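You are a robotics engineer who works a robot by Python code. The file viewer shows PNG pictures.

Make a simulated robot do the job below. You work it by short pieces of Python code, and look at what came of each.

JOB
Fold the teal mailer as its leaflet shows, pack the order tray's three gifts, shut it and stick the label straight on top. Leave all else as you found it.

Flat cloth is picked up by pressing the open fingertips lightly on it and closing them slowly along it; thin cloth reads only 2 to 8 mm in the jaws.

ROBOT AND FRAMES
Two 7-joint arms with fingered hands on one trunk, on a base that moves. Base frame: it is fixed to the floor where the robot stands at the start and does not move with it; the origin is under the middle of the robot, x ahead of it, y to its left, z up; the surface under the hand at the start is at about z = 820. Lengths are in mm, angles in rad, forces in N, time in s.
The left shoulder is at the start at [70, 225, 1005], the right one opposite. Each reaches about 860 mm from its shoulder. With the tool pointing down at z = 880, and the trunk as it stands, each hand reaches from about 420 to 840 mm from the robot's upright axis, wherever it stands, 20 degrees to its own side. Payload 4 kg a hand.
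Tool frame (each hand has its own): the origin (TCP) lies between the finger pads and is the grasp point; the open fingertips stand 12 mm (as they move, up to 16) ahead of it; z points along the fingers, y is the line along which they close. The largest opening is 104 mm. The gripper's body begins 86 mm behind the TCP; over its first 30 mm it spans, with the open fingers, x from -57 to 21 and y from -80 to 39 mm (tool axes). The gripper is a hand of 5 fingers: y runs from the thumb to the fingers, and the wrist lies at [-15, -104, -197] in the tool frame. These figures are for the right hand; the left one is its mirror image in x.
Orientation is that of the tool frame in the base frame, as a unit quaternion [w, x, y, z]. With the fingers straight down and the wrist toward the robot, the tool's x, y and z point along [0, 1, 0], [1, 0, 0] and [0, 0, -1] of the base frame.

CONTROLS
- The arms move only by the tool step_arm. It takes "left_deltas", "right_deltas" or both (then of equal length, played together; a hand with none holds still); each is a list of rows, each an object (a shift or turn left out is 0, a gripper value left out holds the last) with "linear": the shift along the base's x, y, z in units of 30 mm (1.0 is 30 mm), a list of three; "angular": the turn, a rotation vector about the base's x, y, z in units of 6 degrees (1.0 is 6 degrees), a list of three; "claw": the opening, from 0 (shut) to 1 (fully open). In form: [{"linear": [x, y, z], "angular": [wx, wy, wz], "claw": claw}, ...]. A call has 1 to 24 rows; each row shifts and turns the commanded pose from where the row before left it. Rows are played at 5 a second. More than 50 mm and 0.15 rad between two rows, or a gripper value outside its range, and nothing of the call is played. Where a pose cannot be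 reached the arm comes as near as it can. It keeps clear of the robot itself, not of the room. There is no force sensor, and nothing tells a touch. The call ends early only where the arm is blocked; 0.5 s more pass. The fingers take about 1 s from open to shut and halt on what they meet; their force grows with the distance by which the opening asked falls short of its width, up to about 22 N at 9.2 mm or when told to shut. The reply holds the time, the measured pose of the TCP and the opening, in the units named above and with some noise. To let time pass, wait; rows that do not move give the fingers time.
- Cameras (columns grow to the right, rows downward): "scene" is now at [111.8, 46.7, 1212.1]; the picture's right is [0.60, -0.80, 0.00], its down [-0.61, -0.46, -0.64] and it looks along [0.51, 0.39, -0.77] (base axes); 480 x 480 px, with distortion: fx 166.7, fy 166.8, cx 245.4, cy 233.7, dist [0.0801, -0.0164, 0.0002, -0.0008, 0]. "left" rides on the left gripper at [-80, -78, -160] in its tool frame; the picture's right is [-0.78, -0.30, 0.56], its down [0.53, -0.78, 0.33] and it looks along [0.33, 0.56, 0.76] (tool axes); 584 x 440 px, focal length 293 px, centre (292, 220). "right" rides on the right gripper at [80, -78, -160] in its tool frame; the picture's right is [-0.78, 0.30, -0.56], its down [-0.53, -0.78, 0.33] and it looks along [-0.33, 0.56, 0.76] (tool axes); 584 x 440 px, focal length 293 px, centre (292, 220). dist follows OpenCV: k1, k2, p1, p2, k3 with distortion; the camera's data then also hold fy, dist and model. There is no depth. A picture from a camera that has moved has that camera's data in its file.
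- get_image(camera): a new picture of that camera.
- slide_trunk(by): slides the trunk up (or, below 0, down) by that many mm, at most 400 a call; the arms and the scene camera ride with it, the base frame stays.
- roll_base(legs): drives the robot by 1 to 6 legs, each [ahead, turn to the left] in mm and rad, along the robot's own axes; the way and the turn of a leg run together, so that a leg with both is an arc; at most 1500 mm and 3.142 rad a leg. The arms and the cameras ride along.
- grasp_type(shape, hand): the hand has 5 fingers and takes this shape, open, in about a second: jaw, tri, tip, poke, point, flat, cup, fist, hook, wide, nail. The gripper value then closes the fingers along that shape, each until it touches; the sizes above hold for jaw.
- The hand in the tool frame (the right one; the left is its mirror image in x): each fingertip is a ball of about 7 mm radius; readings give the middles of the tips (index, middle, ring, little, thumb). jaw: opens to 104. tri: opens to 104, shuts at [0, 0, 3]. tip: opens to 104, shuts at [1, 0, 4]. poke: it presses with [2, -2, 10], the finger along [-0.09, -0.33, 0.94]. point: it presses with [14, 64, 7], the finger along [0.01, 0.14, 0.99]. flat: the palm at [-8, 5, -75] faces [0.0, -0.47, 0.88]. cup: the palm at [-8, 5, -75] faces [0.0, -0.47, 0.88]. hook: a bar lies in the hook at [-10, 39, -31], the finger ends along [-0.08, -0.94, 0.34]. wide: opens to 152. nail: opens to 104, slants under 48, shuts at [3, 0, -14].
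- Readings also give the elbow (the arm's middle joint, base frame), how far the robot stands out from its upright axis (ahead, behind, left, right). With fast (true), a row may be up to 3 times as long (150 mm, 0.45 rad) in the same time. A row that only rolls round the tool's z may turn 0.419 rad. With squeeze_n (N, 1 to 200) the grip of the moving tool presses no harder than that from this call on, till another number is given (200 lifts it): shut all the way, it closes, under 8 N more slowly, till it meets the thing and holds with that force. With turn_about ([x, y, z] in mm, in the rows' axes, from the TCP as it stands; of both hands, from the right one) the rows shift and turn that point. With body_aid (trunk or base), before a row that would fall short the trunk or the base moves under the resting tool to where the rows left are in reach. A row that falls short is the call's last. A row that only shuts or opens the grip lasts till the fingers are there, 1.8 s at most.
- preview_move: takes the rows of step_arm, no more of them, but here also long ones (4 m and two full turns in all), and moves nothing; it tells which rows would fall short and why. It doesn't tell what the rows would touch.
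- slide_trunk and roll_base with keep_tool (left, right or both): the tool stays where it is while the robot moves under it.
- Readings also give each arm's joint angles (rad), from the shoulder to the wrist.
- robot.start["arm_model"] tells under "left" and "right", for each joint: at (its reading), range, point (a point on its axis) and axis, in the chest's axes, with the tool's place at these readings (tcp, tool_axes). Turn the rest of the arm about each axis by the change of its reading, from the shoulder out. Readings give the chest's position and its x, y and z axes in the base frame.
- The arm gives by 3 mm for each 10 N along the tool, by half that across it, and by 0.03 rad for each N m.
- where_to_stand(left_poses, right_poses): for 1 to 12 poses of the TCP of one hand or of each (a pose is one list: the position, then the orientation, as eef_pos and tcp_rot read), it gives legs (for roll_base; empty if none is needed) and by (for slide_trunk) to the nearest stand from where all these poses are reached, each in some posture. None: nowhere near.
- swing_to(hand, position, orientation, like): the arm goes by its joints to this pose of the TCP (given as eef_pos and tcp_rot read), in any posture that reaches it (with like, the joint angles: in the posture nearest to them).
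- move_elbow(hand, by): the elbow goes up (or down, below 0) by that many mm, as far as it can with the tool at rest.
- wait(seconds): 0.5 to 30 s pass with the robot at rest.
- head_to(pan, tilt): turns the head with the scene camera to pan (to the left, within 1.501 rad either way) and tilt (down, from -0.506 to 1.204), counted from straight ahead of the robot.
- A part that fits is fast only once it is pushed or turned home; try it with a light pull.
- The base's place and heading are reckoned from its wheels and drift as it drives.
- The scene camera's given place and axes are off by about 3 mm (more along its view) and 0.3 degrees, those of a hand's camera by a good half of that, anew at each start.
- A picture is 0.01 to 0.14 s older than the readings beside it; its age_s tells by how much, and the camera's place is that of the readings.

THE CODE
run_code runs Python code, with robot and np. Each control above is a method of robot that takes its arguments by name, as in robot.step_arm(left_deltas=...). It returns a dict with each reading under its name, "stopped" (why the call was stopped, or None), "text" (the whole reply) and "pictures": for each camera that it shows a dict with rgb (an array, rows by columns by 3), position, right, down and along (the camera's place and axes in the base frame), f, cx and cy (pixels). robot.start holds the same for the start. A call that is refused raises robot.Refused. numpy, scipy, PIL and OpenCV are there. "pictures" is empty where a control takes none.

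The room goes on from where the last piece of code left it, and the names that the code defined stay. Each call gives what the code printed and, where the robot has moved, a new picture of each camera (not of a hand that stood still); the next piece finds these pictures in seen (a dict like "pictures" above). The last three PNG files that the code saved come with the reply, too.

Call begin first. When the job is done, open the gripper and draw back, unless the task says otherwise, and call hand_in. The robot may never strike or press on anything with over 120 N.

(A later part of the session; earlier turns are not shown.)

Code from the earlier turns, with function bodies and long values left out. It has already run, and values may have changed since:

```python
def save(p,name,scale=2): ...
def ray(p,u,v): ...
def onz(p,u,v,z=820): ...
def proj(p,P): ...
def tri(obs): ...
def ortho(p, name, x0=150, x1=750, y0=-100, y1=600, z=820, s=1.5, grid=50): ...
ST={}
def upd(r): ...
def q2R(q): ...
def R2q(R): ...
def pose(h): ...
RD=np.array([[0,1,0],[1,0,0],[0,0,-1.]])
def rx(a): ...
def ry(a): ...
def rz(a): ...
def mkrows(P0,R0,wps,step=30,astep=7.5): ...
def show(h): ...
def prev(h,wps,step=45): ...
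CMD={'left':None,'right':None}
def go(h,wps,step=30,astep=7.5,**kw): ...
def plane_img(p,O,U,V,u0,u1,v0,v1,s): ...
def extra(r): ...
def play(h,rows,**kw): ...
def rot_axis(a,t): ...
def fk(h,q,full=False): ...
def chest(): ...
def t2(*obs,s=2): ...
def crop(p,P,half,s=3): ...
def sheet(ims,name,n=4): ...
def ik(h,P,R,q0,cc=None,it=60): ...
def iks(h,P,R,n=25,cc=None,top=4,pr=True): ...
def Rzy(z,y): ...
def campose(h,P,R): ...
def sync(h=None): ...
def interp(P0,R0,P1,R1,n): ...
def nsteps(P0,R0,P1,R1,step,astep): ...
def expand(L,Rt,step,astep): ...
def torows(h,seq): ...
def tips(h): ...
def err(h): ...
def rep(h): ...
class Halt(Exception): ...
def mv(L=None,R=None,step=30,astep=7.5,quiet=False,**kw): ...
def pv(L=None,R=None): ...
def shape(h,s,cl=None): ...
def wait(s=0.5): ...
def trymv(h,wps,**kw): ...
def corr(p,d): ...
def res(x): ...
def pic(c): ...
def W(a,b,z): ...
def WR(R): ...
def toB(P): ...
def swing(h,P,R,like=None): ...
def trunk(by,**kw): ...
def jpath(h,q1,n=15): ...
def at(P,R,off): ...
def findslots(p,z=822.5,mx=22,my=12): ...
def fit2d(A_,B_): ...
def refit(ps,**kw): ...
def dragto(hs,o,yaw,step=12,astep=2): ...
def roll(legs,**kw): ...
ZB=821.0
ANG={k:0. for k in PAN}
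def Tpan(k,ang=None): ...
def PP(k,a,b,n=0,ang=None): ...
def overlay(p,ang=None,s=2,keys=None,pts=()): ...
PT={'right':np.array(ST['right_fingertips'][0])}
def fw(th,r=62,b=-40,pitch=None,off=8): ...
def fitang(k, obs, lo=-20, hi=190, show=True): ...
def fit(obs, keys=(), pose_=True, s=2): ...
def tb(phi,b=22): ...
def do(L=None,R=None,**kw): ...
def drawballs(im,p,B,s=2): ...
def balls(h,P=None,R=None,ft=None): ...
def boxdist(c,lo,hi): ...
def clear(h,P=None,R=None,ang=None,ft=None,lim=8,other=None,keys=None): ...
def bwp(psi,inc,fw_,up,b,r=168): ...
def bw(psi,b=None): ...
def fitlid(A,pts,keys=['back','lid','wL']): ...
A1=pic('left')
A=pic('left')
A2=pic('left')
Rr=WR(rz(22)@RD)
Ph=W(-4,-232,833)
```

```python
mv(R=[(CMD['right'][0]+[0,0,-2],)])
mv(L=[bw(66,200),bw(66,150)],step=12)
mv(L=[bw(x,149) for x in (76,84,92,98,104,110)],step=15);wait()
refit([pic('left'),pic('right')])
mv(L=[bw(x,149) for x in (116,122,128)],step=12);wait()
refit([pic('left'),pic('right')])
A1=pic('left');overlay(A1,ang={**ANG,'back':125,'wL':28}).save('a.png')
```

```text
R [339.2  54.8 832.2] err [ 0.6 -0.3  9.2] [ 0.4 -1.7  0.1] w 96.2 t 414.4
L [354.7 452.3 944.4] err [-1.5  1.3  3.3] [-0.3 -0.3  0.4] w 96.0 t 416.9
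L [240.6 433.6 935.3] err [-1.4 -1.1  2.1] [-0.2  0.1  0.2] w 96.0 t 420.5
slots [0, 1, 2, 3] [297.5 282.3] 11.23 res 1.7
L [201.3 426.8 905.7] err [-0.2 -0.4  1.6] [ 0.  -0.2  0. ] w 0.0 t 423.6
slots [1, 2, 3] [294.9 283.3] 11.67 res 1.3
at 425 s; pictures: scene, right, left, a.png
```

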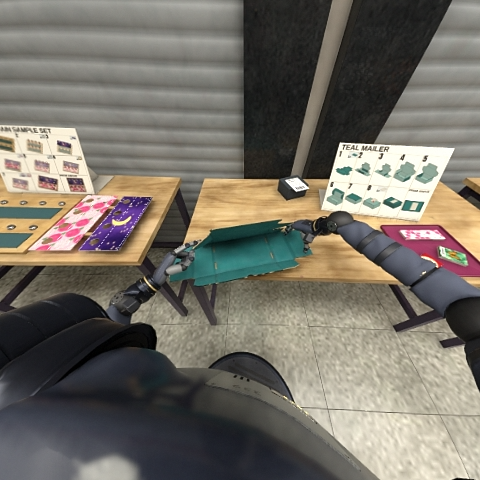

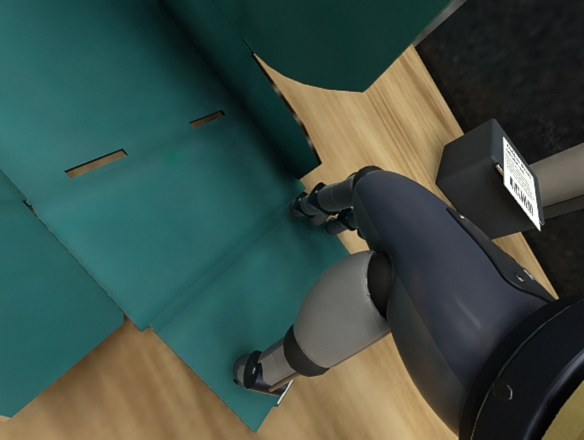

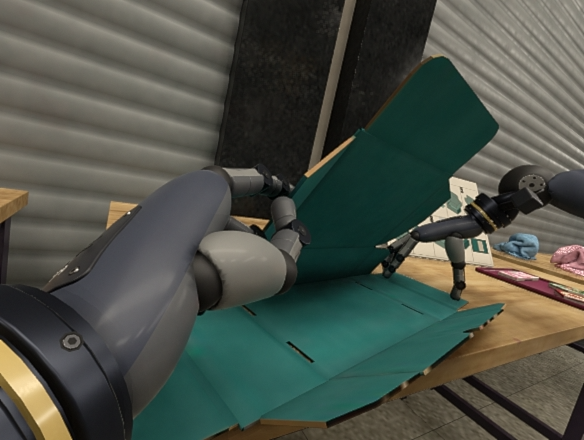

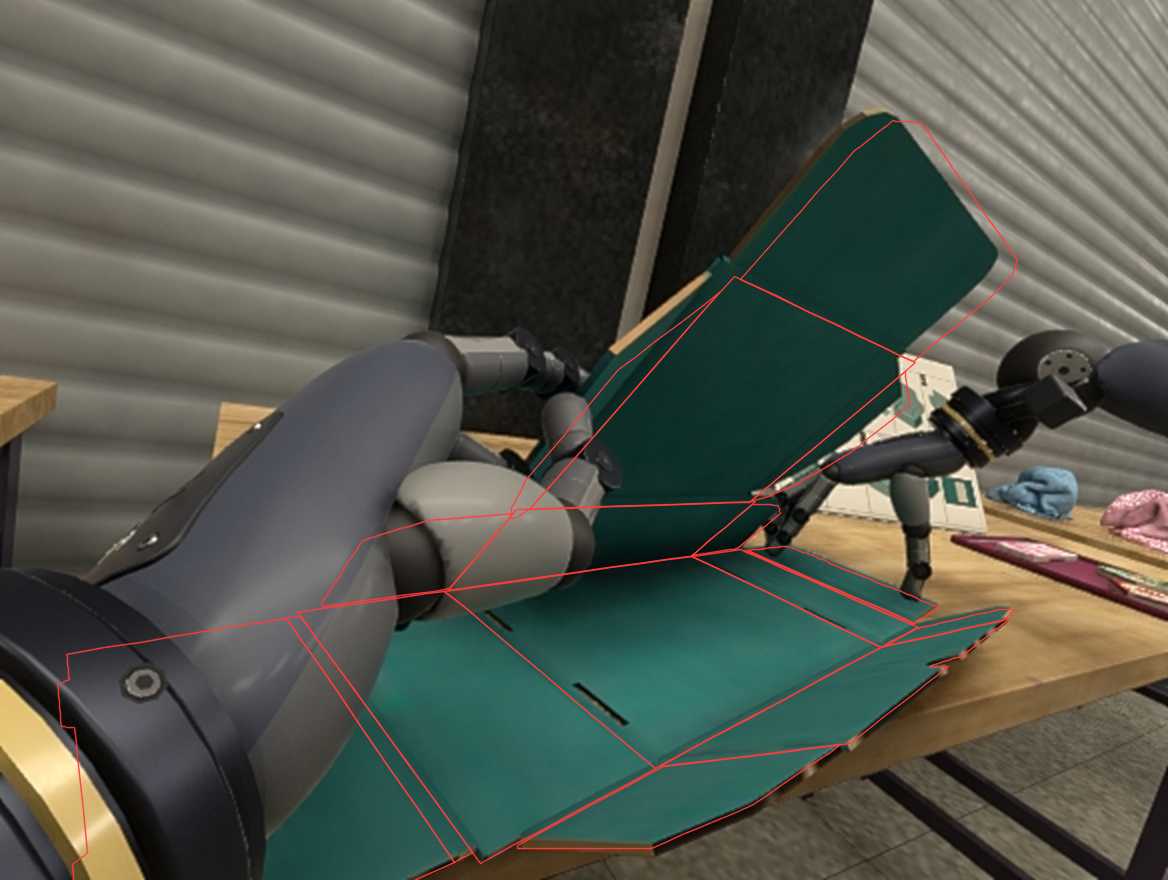

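```python
mv(L=[bw(x,148) for x in (134,141)],step=10);wait(8)
A1=pic('left');overlay(A1,ang={**ANG,'back':135,'wL':30}).save('a.png')
mv(L=[bw(x,149) for x in (134,126,118,110,102,96,91,86,82)],step=12);mv(L=[bw(82,200),bw(90,205)],step=15);wait()
refit([pic('left'),pic('right')]);ANG.update(back=86,wL=16);A=pic('left');overlay(A).save('b.png')
```

```text
L [170.7 420.9 878.6] err [-1.2 -0.3  1.5] [-0.1  0.1  0.1] w 0.0 t 428.8
L [312.2 443.3 949.8] err [ 0.1 -1.5  0.9] [ 0.1 -0.   0.1] w 0.0 t 441.7
L [280.1 496.  949.2] err [ 0.6 -0.6  1. ] [0.2 0.1 0.1] w 0.0 t 443.6
slots [0, 2, 3] [292.9 282.1] 12.21 res 1.1
at 445 s; pictures: scene, left, a.png, b.png
```

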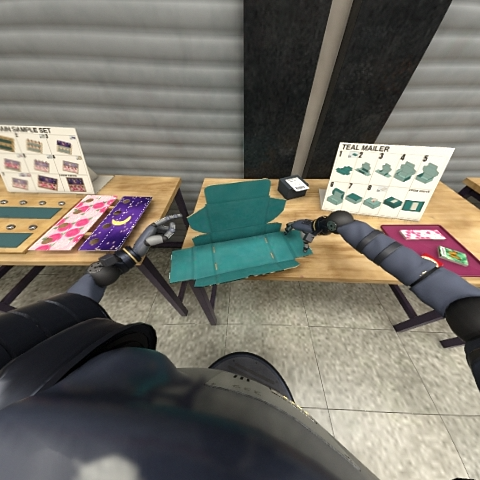

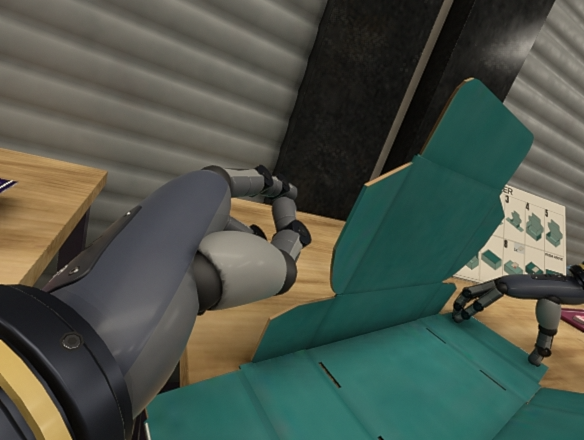

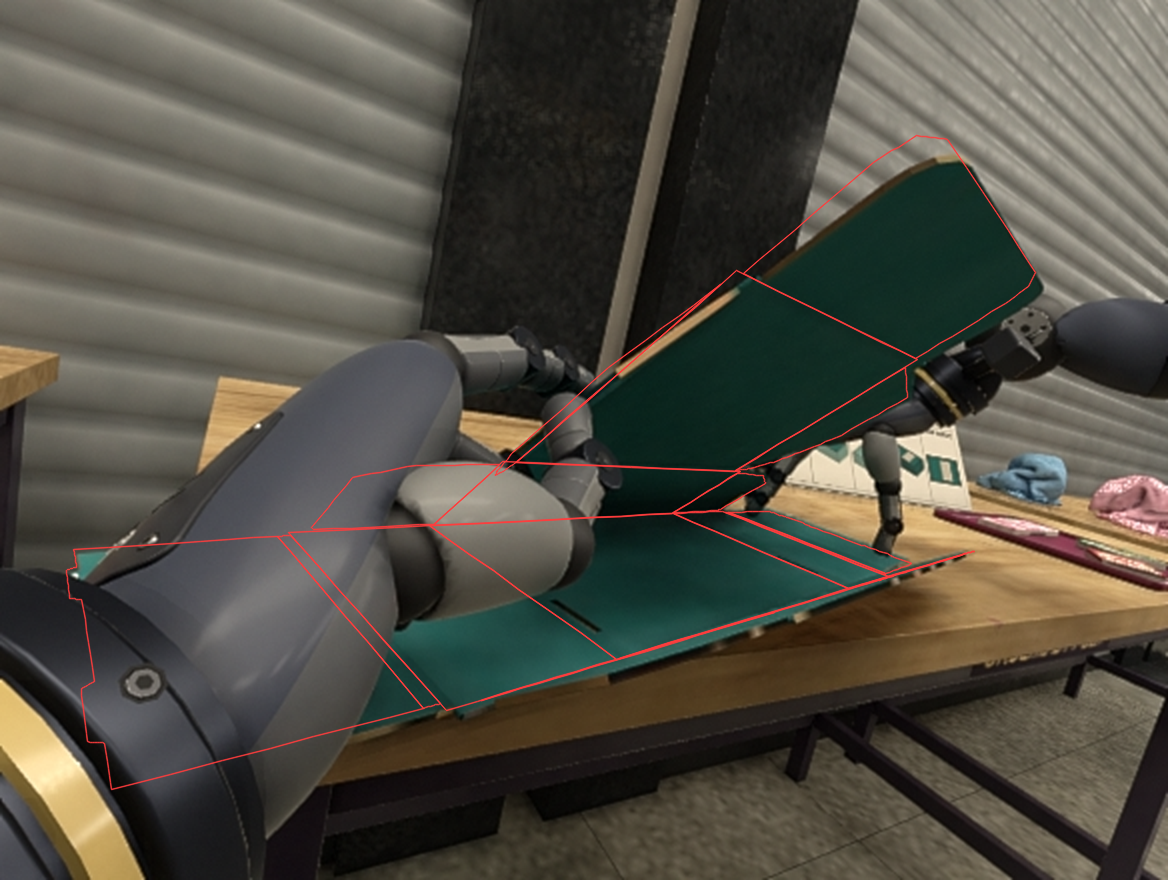

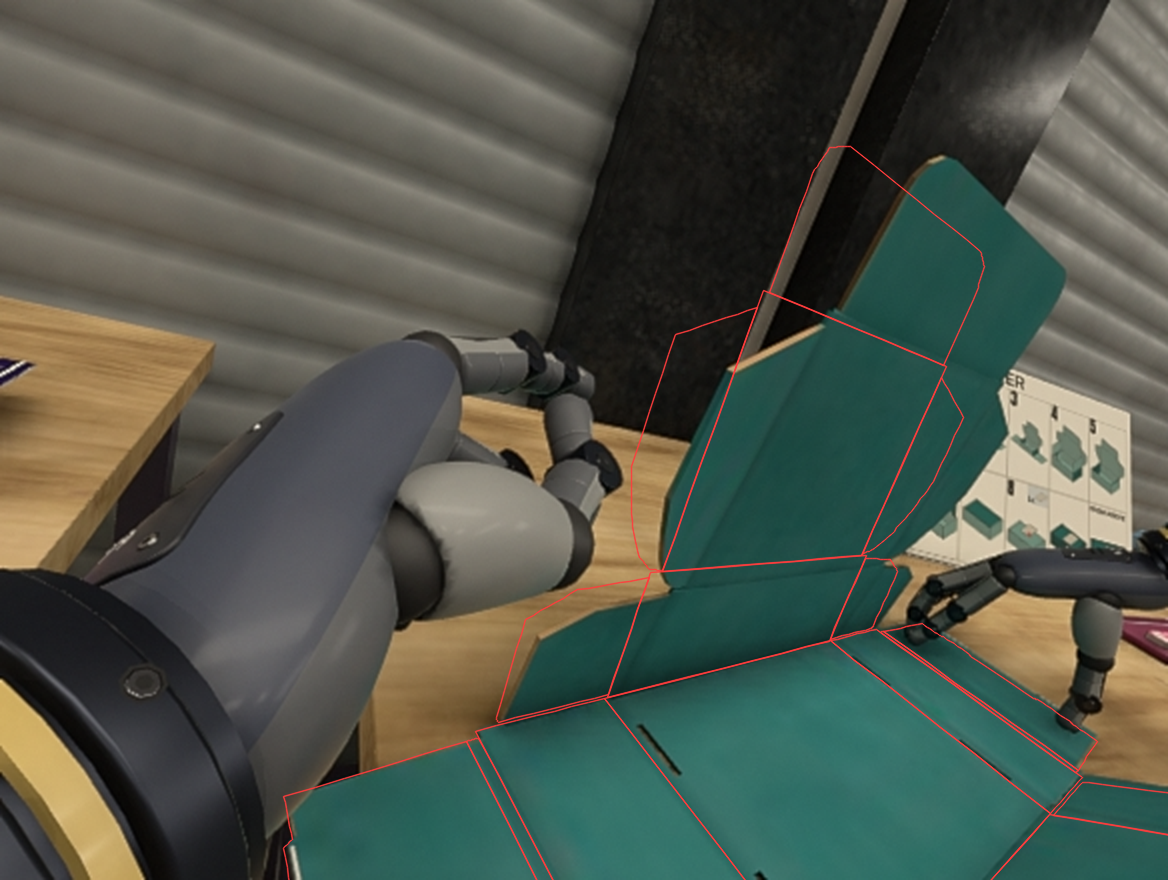

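```python
ANG.update(back=98);fitlid(A,dict(wL=(729,372),wLr=(823,326),tL=(829,311),wR=(1007,430),hR=(885,562),tR=(1000,377),hL=(682,586),eL=(538,639)))
def bwi(psi,b=150): return bwp(psi,18,-8,0.6,b,r=168)
for psi in (112,100,80,62):
    P,R=bwi(psi);print(psi,clear('left',P,R,{**ANG,'back':min(psi-3,ANG['back']),'wL':15 if psi>105 else -5},lim=10))
```

```text
o [292.9 282.1] yaw 12.2 {'back': np.float64(97.0), 'lid': np.float64(-2.5), 'wL': np.float64(15.6)} res [1.6 2.  0.2 2.1 2.9 3.9 1.8 1.1]
112 []
100 [(4, 'dip0', 'wL'), (8, 'mp0', 'wL'), (8, 'tip0', 'wL')]
80 [(6, 'dip0', 'wL'), (7, 'tip0', 'wL'), (10, 'mp0', 'wL')]
62 [(7, 'tip0', 'wL'), (8, 'dip0', 'wL')]
at 445 s; pictures: none, as the robot has not moved
```

```python
do(L=[bwi(114,205),bwi(114)],step=15)
do(L=[bwi(x) for x in (106,98,90,82,75,68)],step=12);wait(1)
A1=pic('left');overlay(A1,ang={**ANG,'back':68,'wL':-5}).save('a.png')
do(L=[bwi(x) for x in (75,82,90,98,106)],step=12);do(L=[bwi(106,205),bw(90,205)],step=15);wait()
refit([pic('left'),pic('right')]);ANG.update(back=90,wL=8);A=pic('left');overlay(A).save('b.png')
```

```text
PV ['every row is in reach']
L [221.7 439.  932.6] err [-0.2 -1.  -0.1] [0.2 0.3 0.2] w 0.0 t 449.5
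PV ['every row is in reach']
L [350.  465.8 935.5] err [-0.2 -2.   0.5] [-0.1  0.1 -0. ] w 0.0 t 452.6
PV ['every row is in reach']
L [242.2 443.4 941. ] err [-1.2 -1.3  0.3] [0.  0.  0.1] w 96.1 t 457.1
PV ['every row is in reach']
L [276.  493.5 948.8] err [ 0.6 -1.8  0.6] [ 0.1  0.2 -0. ] w 96.1 t 459.2
slots [0, 2, 3] [292.7 282.7] 12.81 res 0.6
at 461 s; pictures: scene, left, a.png, b.png
```

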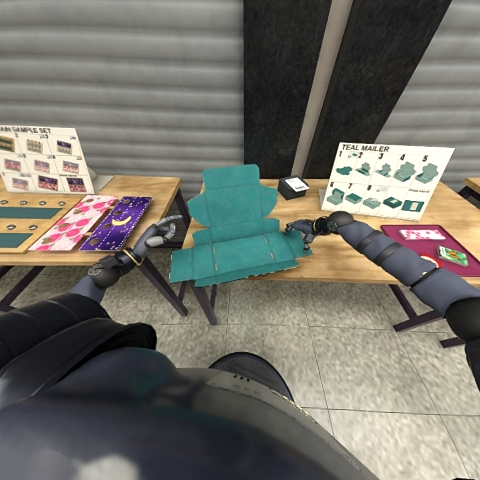

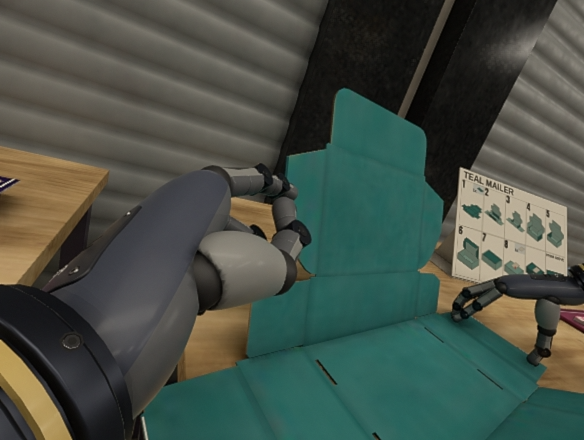

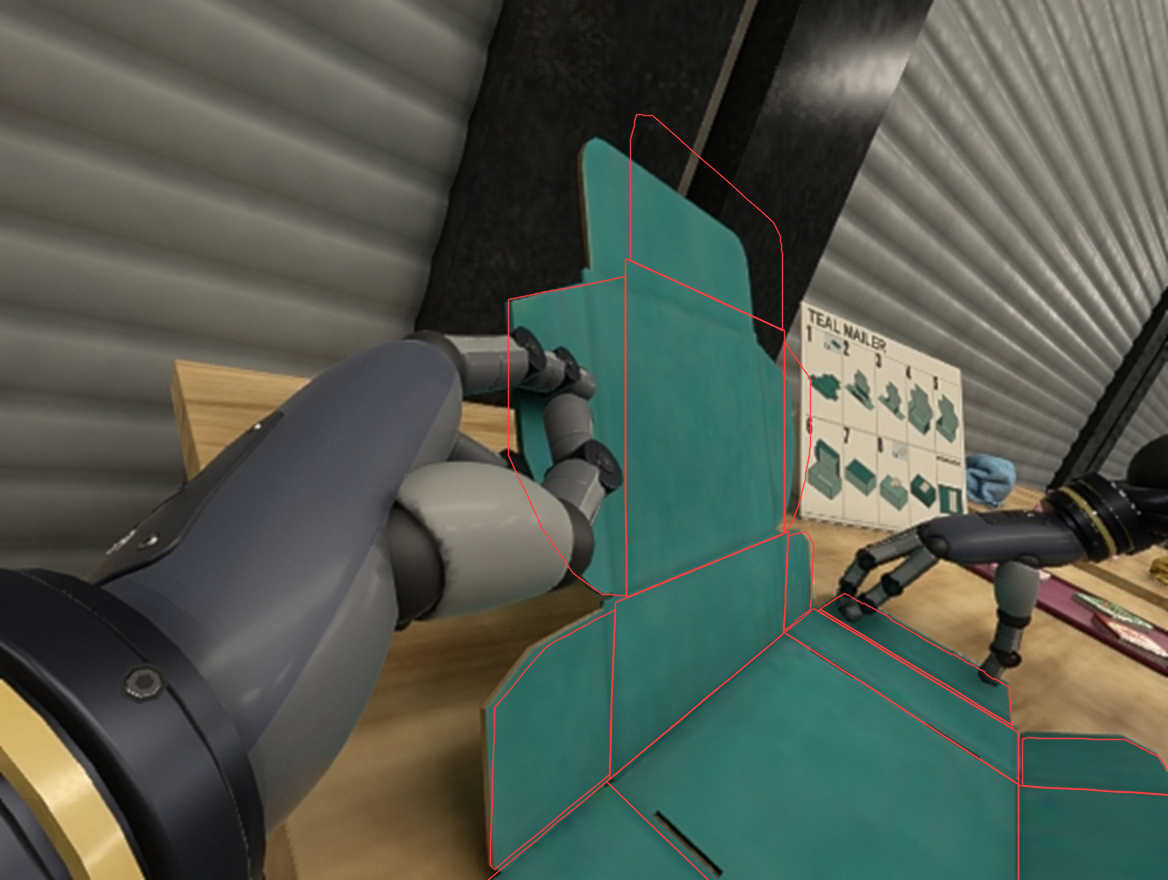

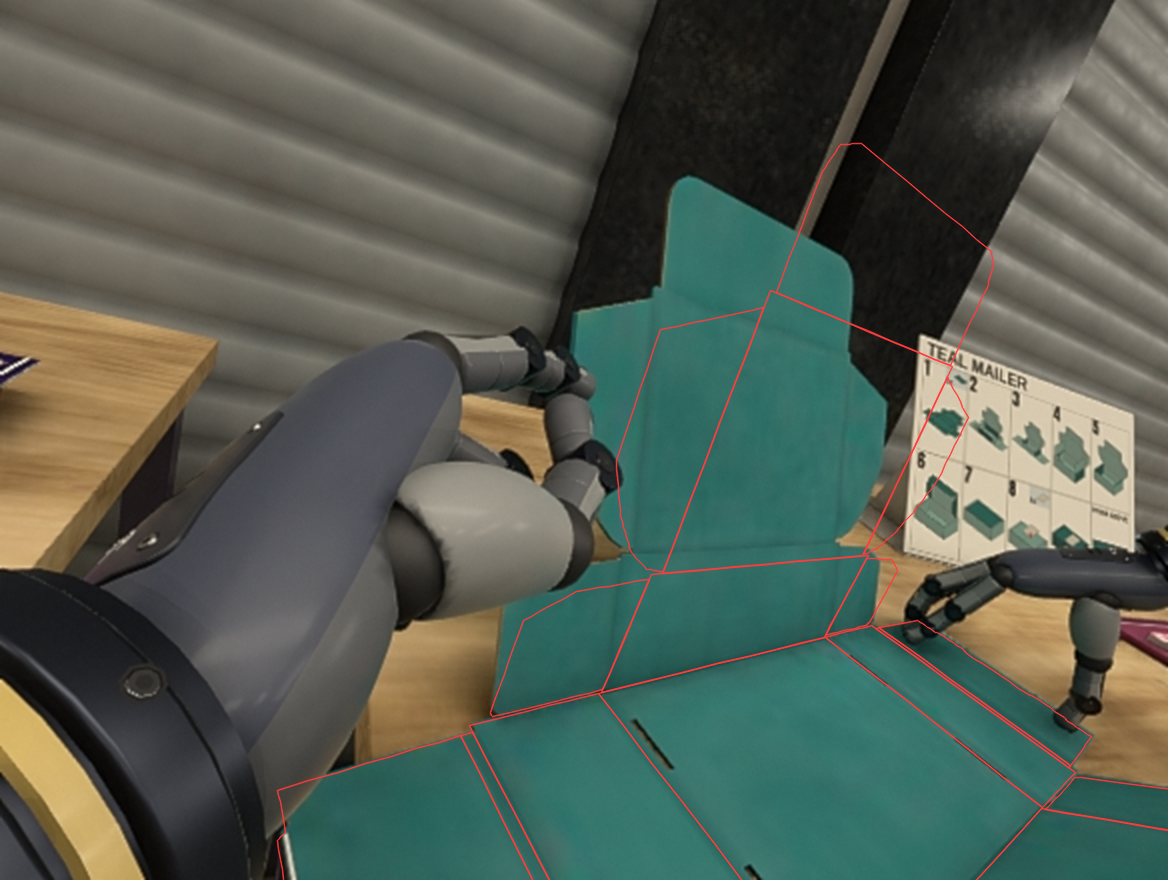

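```python
ANG.update(back=70);fitlid(A,dict(wL=(574,311),wLr=(653,297),tL=(654,287),wR=(886,405),hR=(838,542),tR=(851,352),hL=(627,555)))
do(L=[bw(62,205),bw(62,149)],step=15)
do(L=[bw(x,149) for x in (70,78,86,92,98)],step=12);wait(1)
A1=pic('left');overlay(A1,ang={**ANG,'back':96}).save('a.png')
do(L=[bw(x,149) for x in (92,86,80)],step=10);do(L=[bw(80,205),bw(90,205)],step=15);wait()
refit([pic('left'),pic('right')]);ANG.update(back=87);A=pic('left');overlay(A).save('b.png')
```

```text
o [292.7 282.7] yaw 12.8 {'back': np.float64(71.7), 'lid': np.float64(-4.0), 'wL': np.float64(12.6)} res [0.7 1.5 1.  1.5 2.4 1.1 2.6]
PV ['every row is in reach']
L [358.7 450.7 938.6] err [ 1.5 -1.3  1.2] [-0.2 -0.2  0. ] w 96.1 t 465.2
PV ['every row is in reach']
L [264.  436.3 945.2] err [-0.3 -1.2  0.7] [-0.2  0.1 -0. ] w 96.1 t 468.0
PV ['every row is in reach']
L [311.7 444.6 949. ] err [-0.2 -0.8  0.4] [-0.2  0.1  0.1] w 95.9 t 471.9
PV ['every row is in reach']
L [271.3 495.3 950.4] err [-1.7 -0.4  2.2] [-0.  0.  0.] w 95.9 t 473.9
slots [0, 2, 3] [291.8 282. ] 12.12 res 1.0
at 475 s; pictures: scene, a.png, b.png
```

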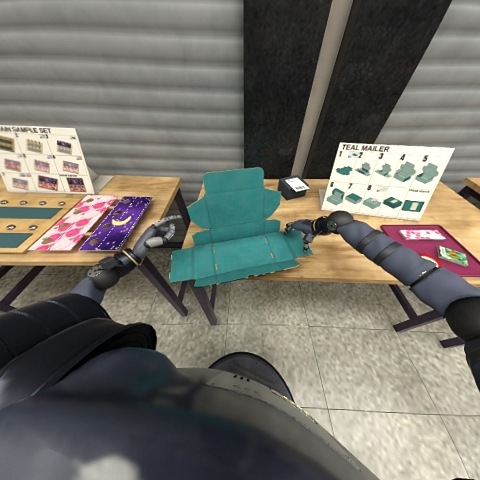

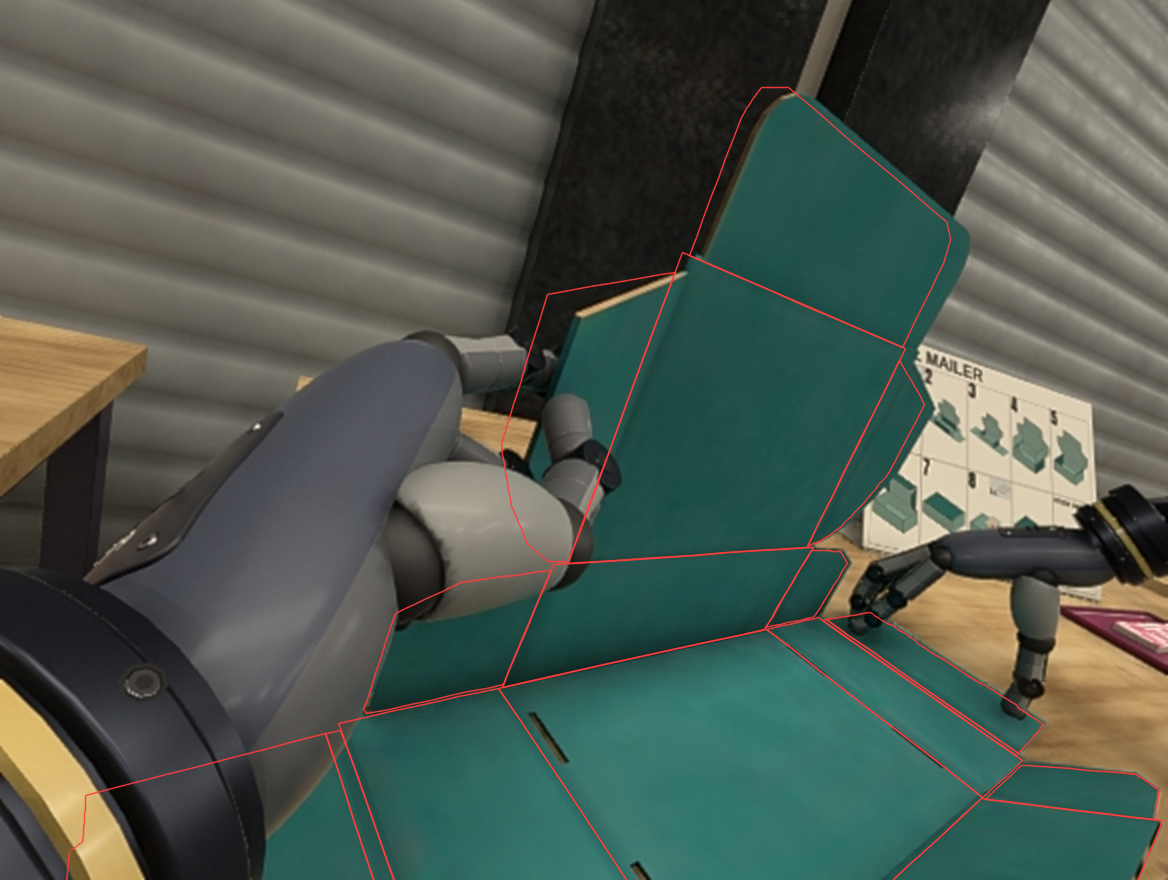

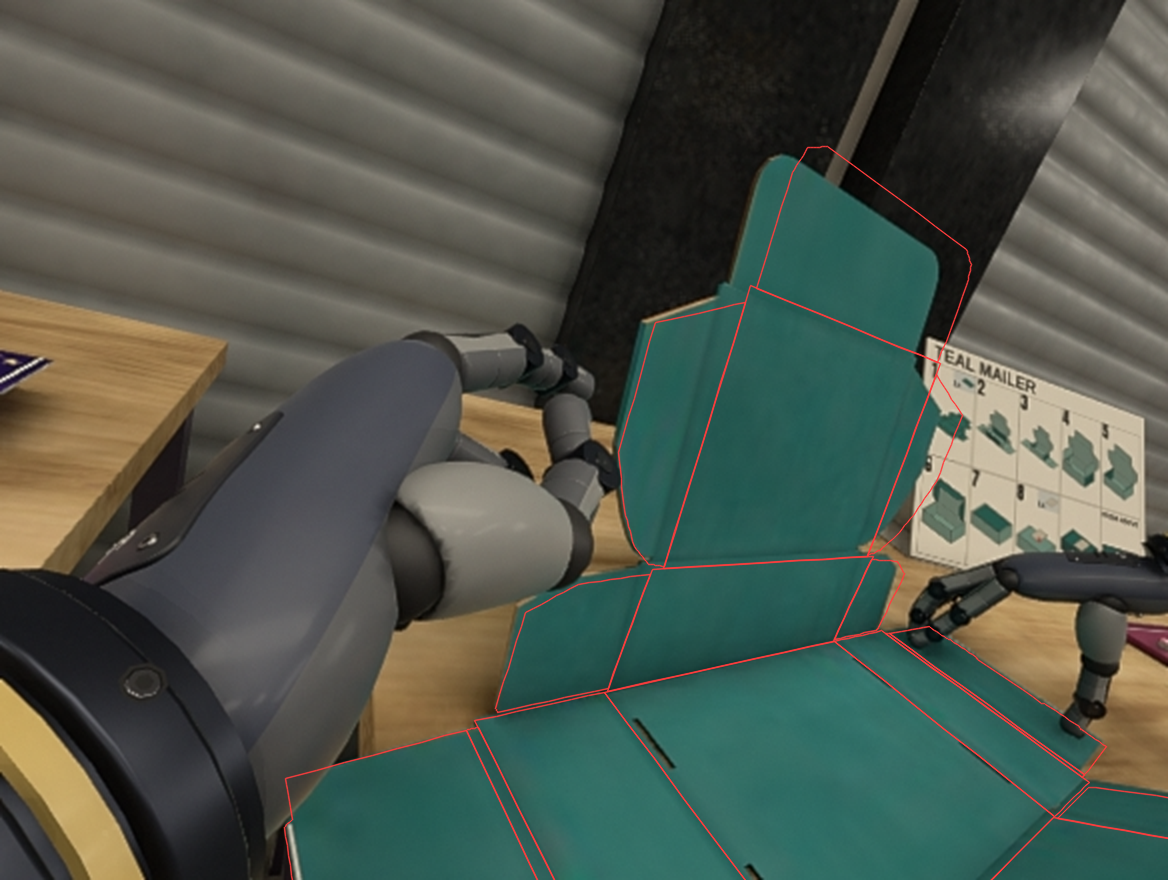

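```python
ANG.update(back=83);fitlid(A,dict(wL=(642,323),wLr=(718,296),tL=(720,284),wR=(941,409),hR=(862,549),tR=(916,356),hL=(648,561)))
def fwl(th,r=63,b=-55,off=8):
    t=np.radians(th);d=np.array([-np.cos(t),np.sin(t)]);n=np.array([np.sin(t),np.cos(t)]);c=np.array([-78,ZB])+r*d-off*n
    pitch=np.interp(th,[30,60,135],[52,50,22]);yaw=np.interp(th,[30,135],[-38,-30])
    R=WR(rz(yaw)@ry(-pitch)@RD);return at(W(c[0],b,c[1]),R,PT['left']),R
for th in (30,50,70,90,110,132):
    P,R=fwl(th);print(th,(P+R@[15,-104,-197]).round(),clear('left',P,R,{**ANG,'front':max(40,th)},other=balls('right')))
P,R=fwl(28)
wl=[([190,480,960],None),(P+[-50,60,90],R),(P+[-35,25,0],R),(P,R)]
pv(L=wl+[fwl(x) for x in (50,80,110,132)])
```

```text
o [291.8 282. ] yaw 12.1 {'back': np.float64(80.0), 'lid': np.float64(-0.4), 'wL': np.float64(18.3)} res [2.8 1.3 1.1 0.7 3.  1.5 2. ]
30 [-49. 338. 835.] [(7, 'dip0', 'front')]
50 [-41. 335. 859.] [(0, 'dip0', 'front'), (1, 'tip0', 'front')]
70 [-27. 333. 892.] [(0, 'tip0', 'front'), (5, 'dip0', 'front')]
90 [ -6. 329. 932.] [(0, 'tip0', 'front')]
110 [ 20. 325. 964.] [(0, 'tip0', 'front')]
132 [ 52. 319. 988.] [(-1, 'tip0', 'front')]
PV ["left hand would fall short: row 9, 14, 15, 16, 17, 18, 19, 20, 21 (row 9: the arm would meet the robot's body; short by 23.0 mm and 0.105 rad; another posture of the arm reaches the last pose; with body_aid the robot looks for a place from which the rows are in reach)"]
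at 478 s; pictures: scene
```

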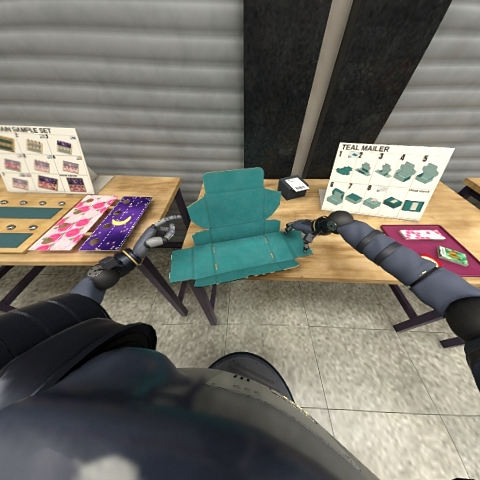

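```python
do(R=[(CMD['right'][0]+[0,-10,60],),([210,0,1000],rz(10)@RD)],L=[([230,540,1000],None)])
roll([[-55,0],[0,0.36]])
upd(robot.head_to(pan=0,tilt=0.85))
show('left');show('right')
refit([pic('left'),pic('right')])
overlay(pic('right')).save('a.png')
```

```text
PV ['every row is in reach']
L [ 231.7  539.4 1001. ] err [ 1.7 -0.6  1. ] [0.1 0.2 0. ] w 95.9 t 482.7
R [ 211.     0.6 1000.7] err [1.  0.6 0.7] [-0.1 -0.1 -0. ] w 98.5 t 482.7
base [-281.9, 309.3, -0.001]
left P [  63.   703.2 1001.7] y [0.77 0.45 0.45] z [ 0.62 -0.71 -0.34] w 95.9 q [-0.88  0.47  0.87  2.19  2.32 -0.61 -0.43] el [-427.0, 696.0, 988.9]
right P [ 233.8  190.9 1000.9] y [0.86 0.51 0.  ] z [ 0. -0. -1.] w 98.5 q [ 1.33  0.83 -1.23  2.05  1.11 -1.27  0.67] el [20.0, -146.8, 1133.7]
slots [0, 1, 2, 3] [292.4 278.4] 12.4 res 0.3
at 487 s; pictures: scene, right, left, a.png
```

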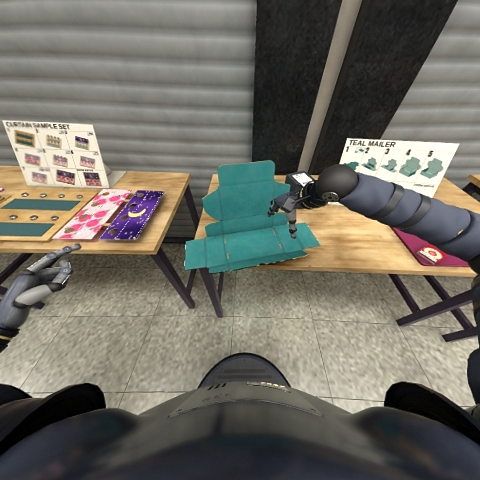

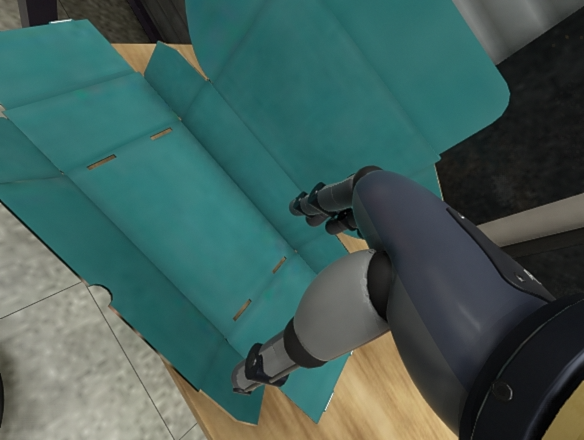

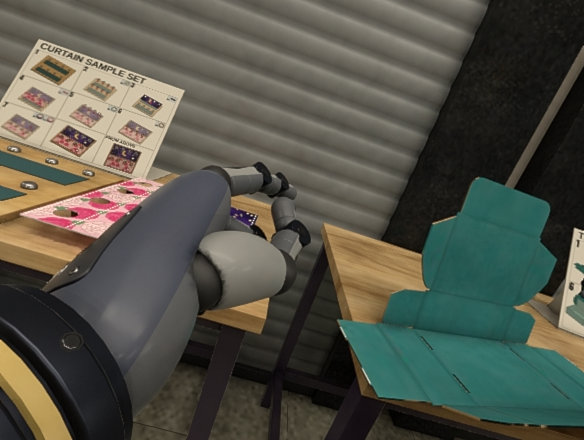

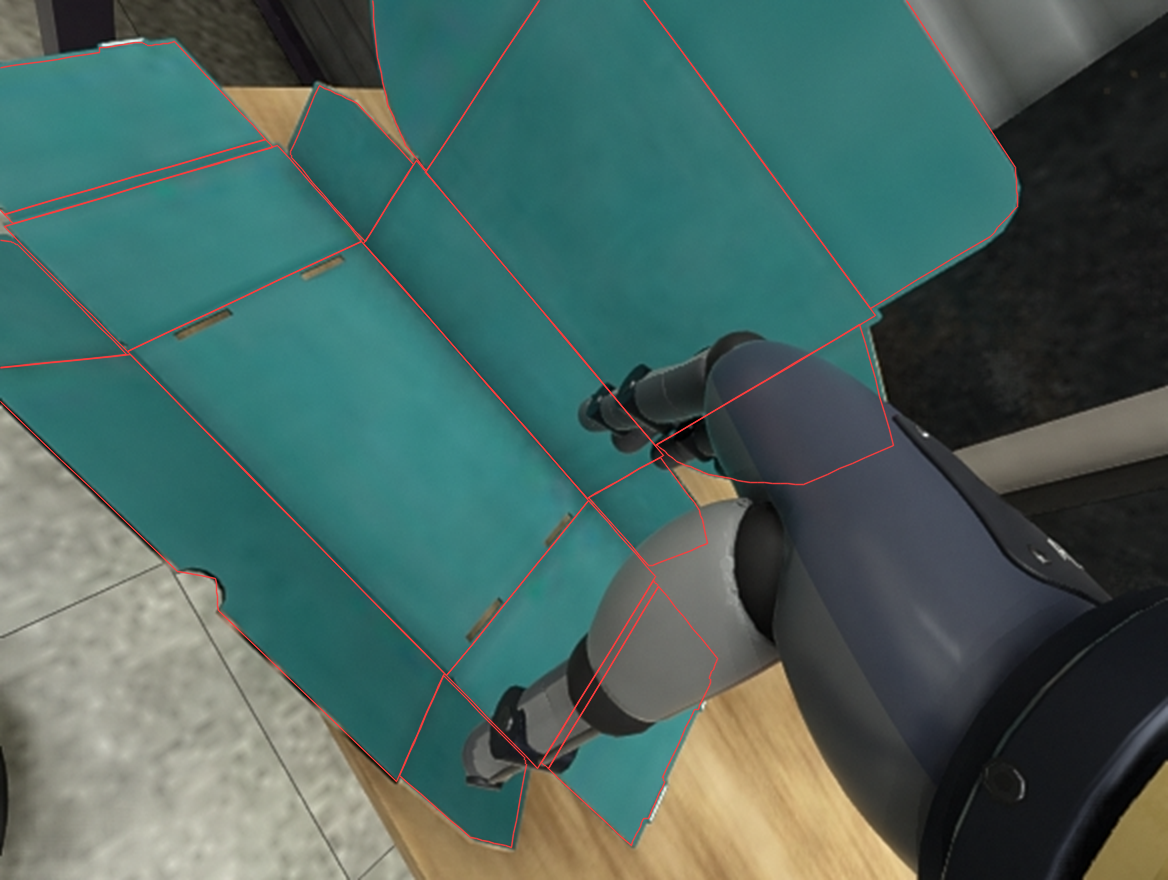

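```python
Rl=WR(rz(-82)@RD);Ph=W(8,38,833)
JAWO=[[-6.2,57.0,3.1],[10.3,59.3,4.2],[27.8,60.4,1.1],[42.2,54.8,-17.6],[-1.0,-58.7,1.4]]
print(clear('left',Ph,Rl,{**ANG,'front':135},ft=JAWO,lim=15))
do(R=[([150,40,980],rz(25)@ry(-25)@RD)])
do(L=[([170,560,1000],WR(rz(-60)@ry(-25)@RD))]);shape('left','jaw',1.0);shape('right','point');wait()
PT['right']=np.array(ST['right_fingertips'][0]);print(ST['right_fingertips'])
do(L=[(W(-10,60,950),Rl),(Ph+[0,0,60],),(Ph+[0,0,8],)]);mv(L=[(Ph+[0,0,-9],)],step=4);wait();show('left')
refit([pic('left')])
def fwr(th,r=63,b=30,off=8):
    t=np.radians(th);d=np.array([-np.cos(t),np.sin(t)]);n=np.array([np.sin(t),np.cos(t)]);c=np.array([-78,ZB])+r*d-off*n
    pitch=np.interp(th,[30,60,135],[52,50,28]);yaw=np.interp(th,[30,135],[20,20])
    R=WR(rz(yaw)@ry(-pitch)@RD);return at(W(c[0],b,c[1]),R,PT['right']),R
for th in (30,50,70,90,110,132):
    P,R=fwr(th);print(th,(P+R@[-15,-104,-197]).round(),clear('right',P,R,{**ANG,'front':max(40,th)},other=balls('left')))
P,R=fwr(28)
wr=[(P+[-40,-60,90],R),(P+[-30,-15,0],R),(P,R)]
pv(R=wr+[fwr(x) for x in (50,80,110,132)])
```

```text
[(-1, 'tip1', 'base'), (0, 'tip0', 'base'), (1, 'tip1', 'table'), (2, 'thumb', 'base'), (2, 'tip0', 'table'), (2, 'tip2', 'base'), (4, 'thumb', 'table')]
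PV ['every row is in reach']
R [150.6  40.5 979. ] err [ 0.6  0.5 -1. ] [0.  0.4 0. ] w 98.5 t 488.6
PV ['every row is in reach']
L [170.  561.1 998.4] err [ 0.   1.1 -1.6] [ 0.1 -0.   0. ] w 95.9 t 491.2
[[13.2, 58.3, 3.4], [-8.7, -7.3, -57.2], [-24.9, -10.3, -61.4], [-36.8, -9.7, -66.4], [18.0, 30.8, -26.7]]
PV ['every row is in reach']
L [292.9 316.5 839.4] err [ 0.8 -0.7 -1.6] [-0.2  0.2 -0. ] w 98.3 t 499.2
L [294.2 315.9 831.7] err [ 2.1 -1.3  7.7] [-1.5 -0.8  0.1] w 101.9 t 500.7
left P [294.1 316.1 831.8] y [ 0.35 -0.94  0.03] z [ 0.02 -0.03 -1.  ] w 96.5 q [ 0.86  0.32 -0.91  1.38  1.13 -1.14 -0.5 ] el [35.9, 624.1, 981.2]
slots [0, 1, 2, 3] [293.4 277.4] 12.13 res 0.9
30 [-50. 117. 841.] []
50 [-38. 120. 866.] [(-1, 'tip0', 'front'), (2, 'dip0', 'front')]
70 [-20. 124. 895.] [(0, 'tip0', 'front'), (7, 'dip0', 'front')]
90 [  3. 130. 928.] [(0, 'tip0', 'front')]
110 [ 29. 137. 953.] [(-1, 'tip0', 'front')]
132 [ 59. 147. 970.] [(-1, 'tip0', 'front')]
PV ['every row is in reach']
at 502 s; pictures: scene, right, left
```

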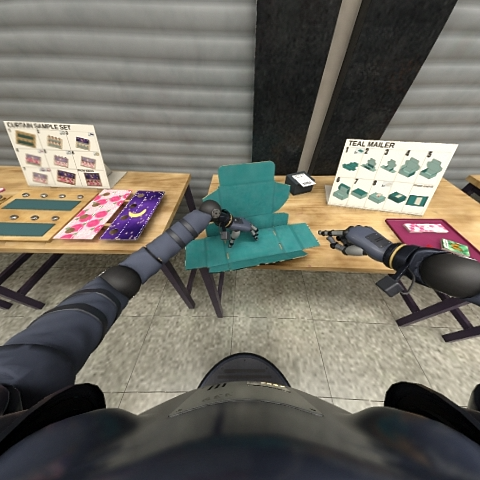

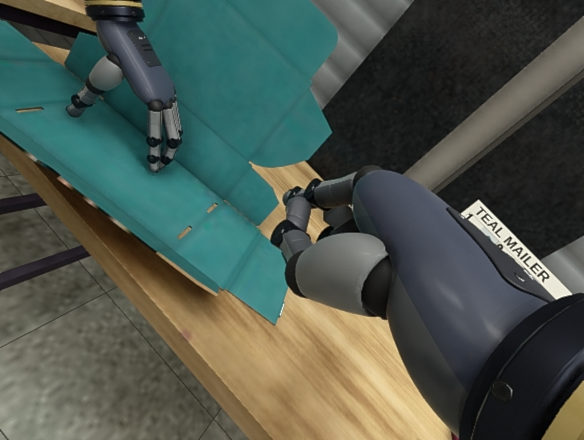

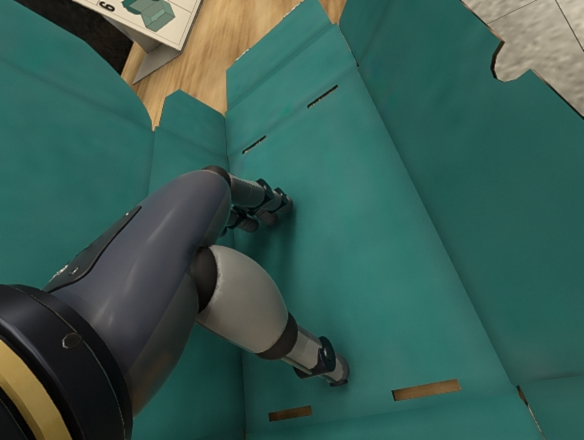

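```python
mv(R=wr)
mv(R=[fwr(x) for x in (36,44,52,60,68,76)],step=12);wait();rep('left');refit([pic('left')])
mv(R=[fwr(x) for x in (84,92,100)],step=12);wait();rep('left');A=pic('left');refit([A])
overlay(A,{**ANG,'front':100}).save('a.png')
```

```text
R [127.3 246.6 798.8] err [ 0.1  0.4 -0.9] [ 0.1 -0.   0.3] w 0.0 t 507.7
R [157.1 252.7 839. ] err [-1.5  1.5 -2.1] [-0.3  0.1  0.2] w 96.2 t 509.6
L [294.5 315.9 832.6] err [ 2.4 -1.3  8.6] [-1.3 -0.9  0.1] w 93.0 t 510.2
slots [0, 1, 2, 3] [294.5 277.2] 12.21 res 0.5
R [180.4 254.2 849.6] err [-1.   0.2 -1.4] [0.1 0.  0.4] w 96.2 t 512.0
L [293.9 315.9 833.7] err [ 1.8 -1.3  9.7] [-1.3 -0.9  0.2] w 92.8 t 512.7
slots [0, 2] [294.4 277.2] 12.28 res 0.5
at 513 s; pictures: scene, right, left, a.png
```

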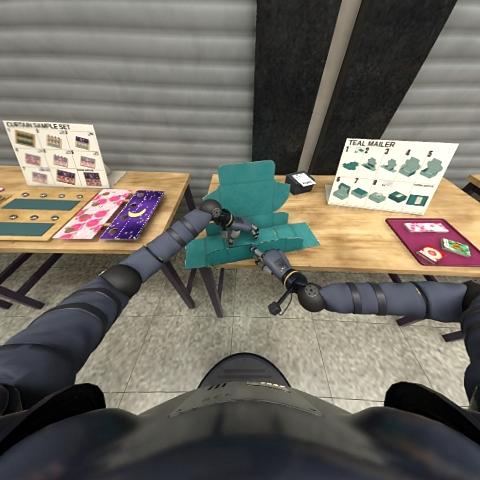

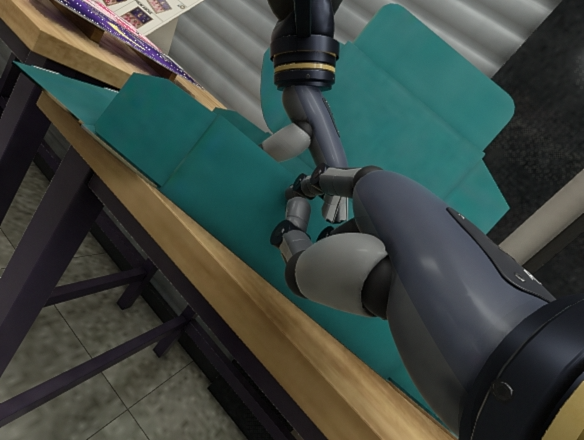

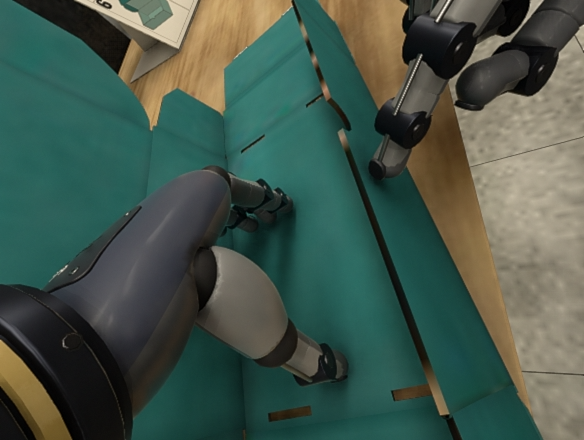

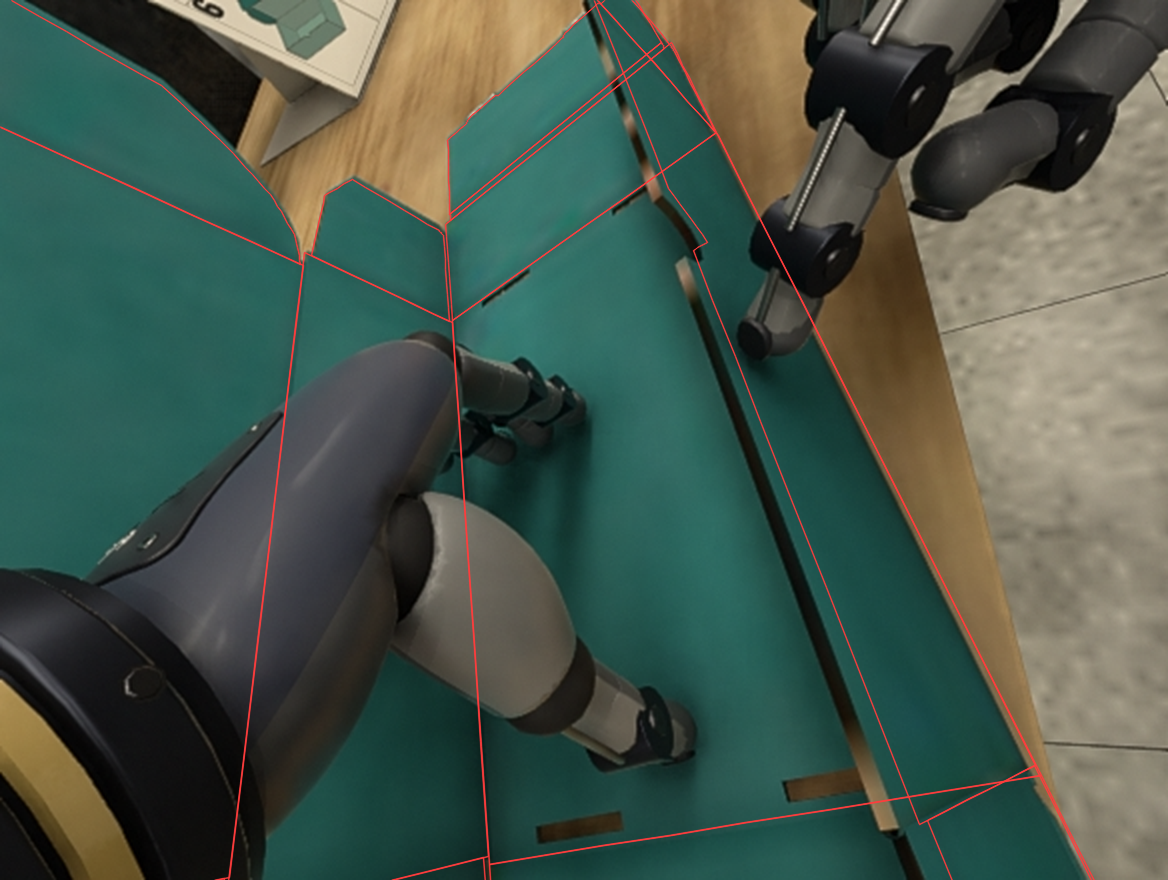

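```python
mv(R=[fwr(x) for x in (107,114,122)],step=10);wait(4)
A1=pic('left');overlay(A1,{**ANG,'front':126}).save('a.png')
mv(R=[fwr(x) for x in (114,106,98,92,86,80,74,66)],step=10);wait()
A=pic('left');refit([A]);ANG['front']=87;overlay(A).save('b.png')
```

```text
R [201.9 257.  851.1] err [0.4 0.  0.3] [ 0.2 -0.1  0. ] w 96.2 t 516.2
R [152.5 250.6 833.9] err [ 0.8  1.  -0.2] [-0.3  0.   0. ] w 95.9 t 523.9
slots [0, 1, 2] [293.3 278. ] 12.18 res 1.7
at 525 s; pictures: scene, right, a.png, b.png
```

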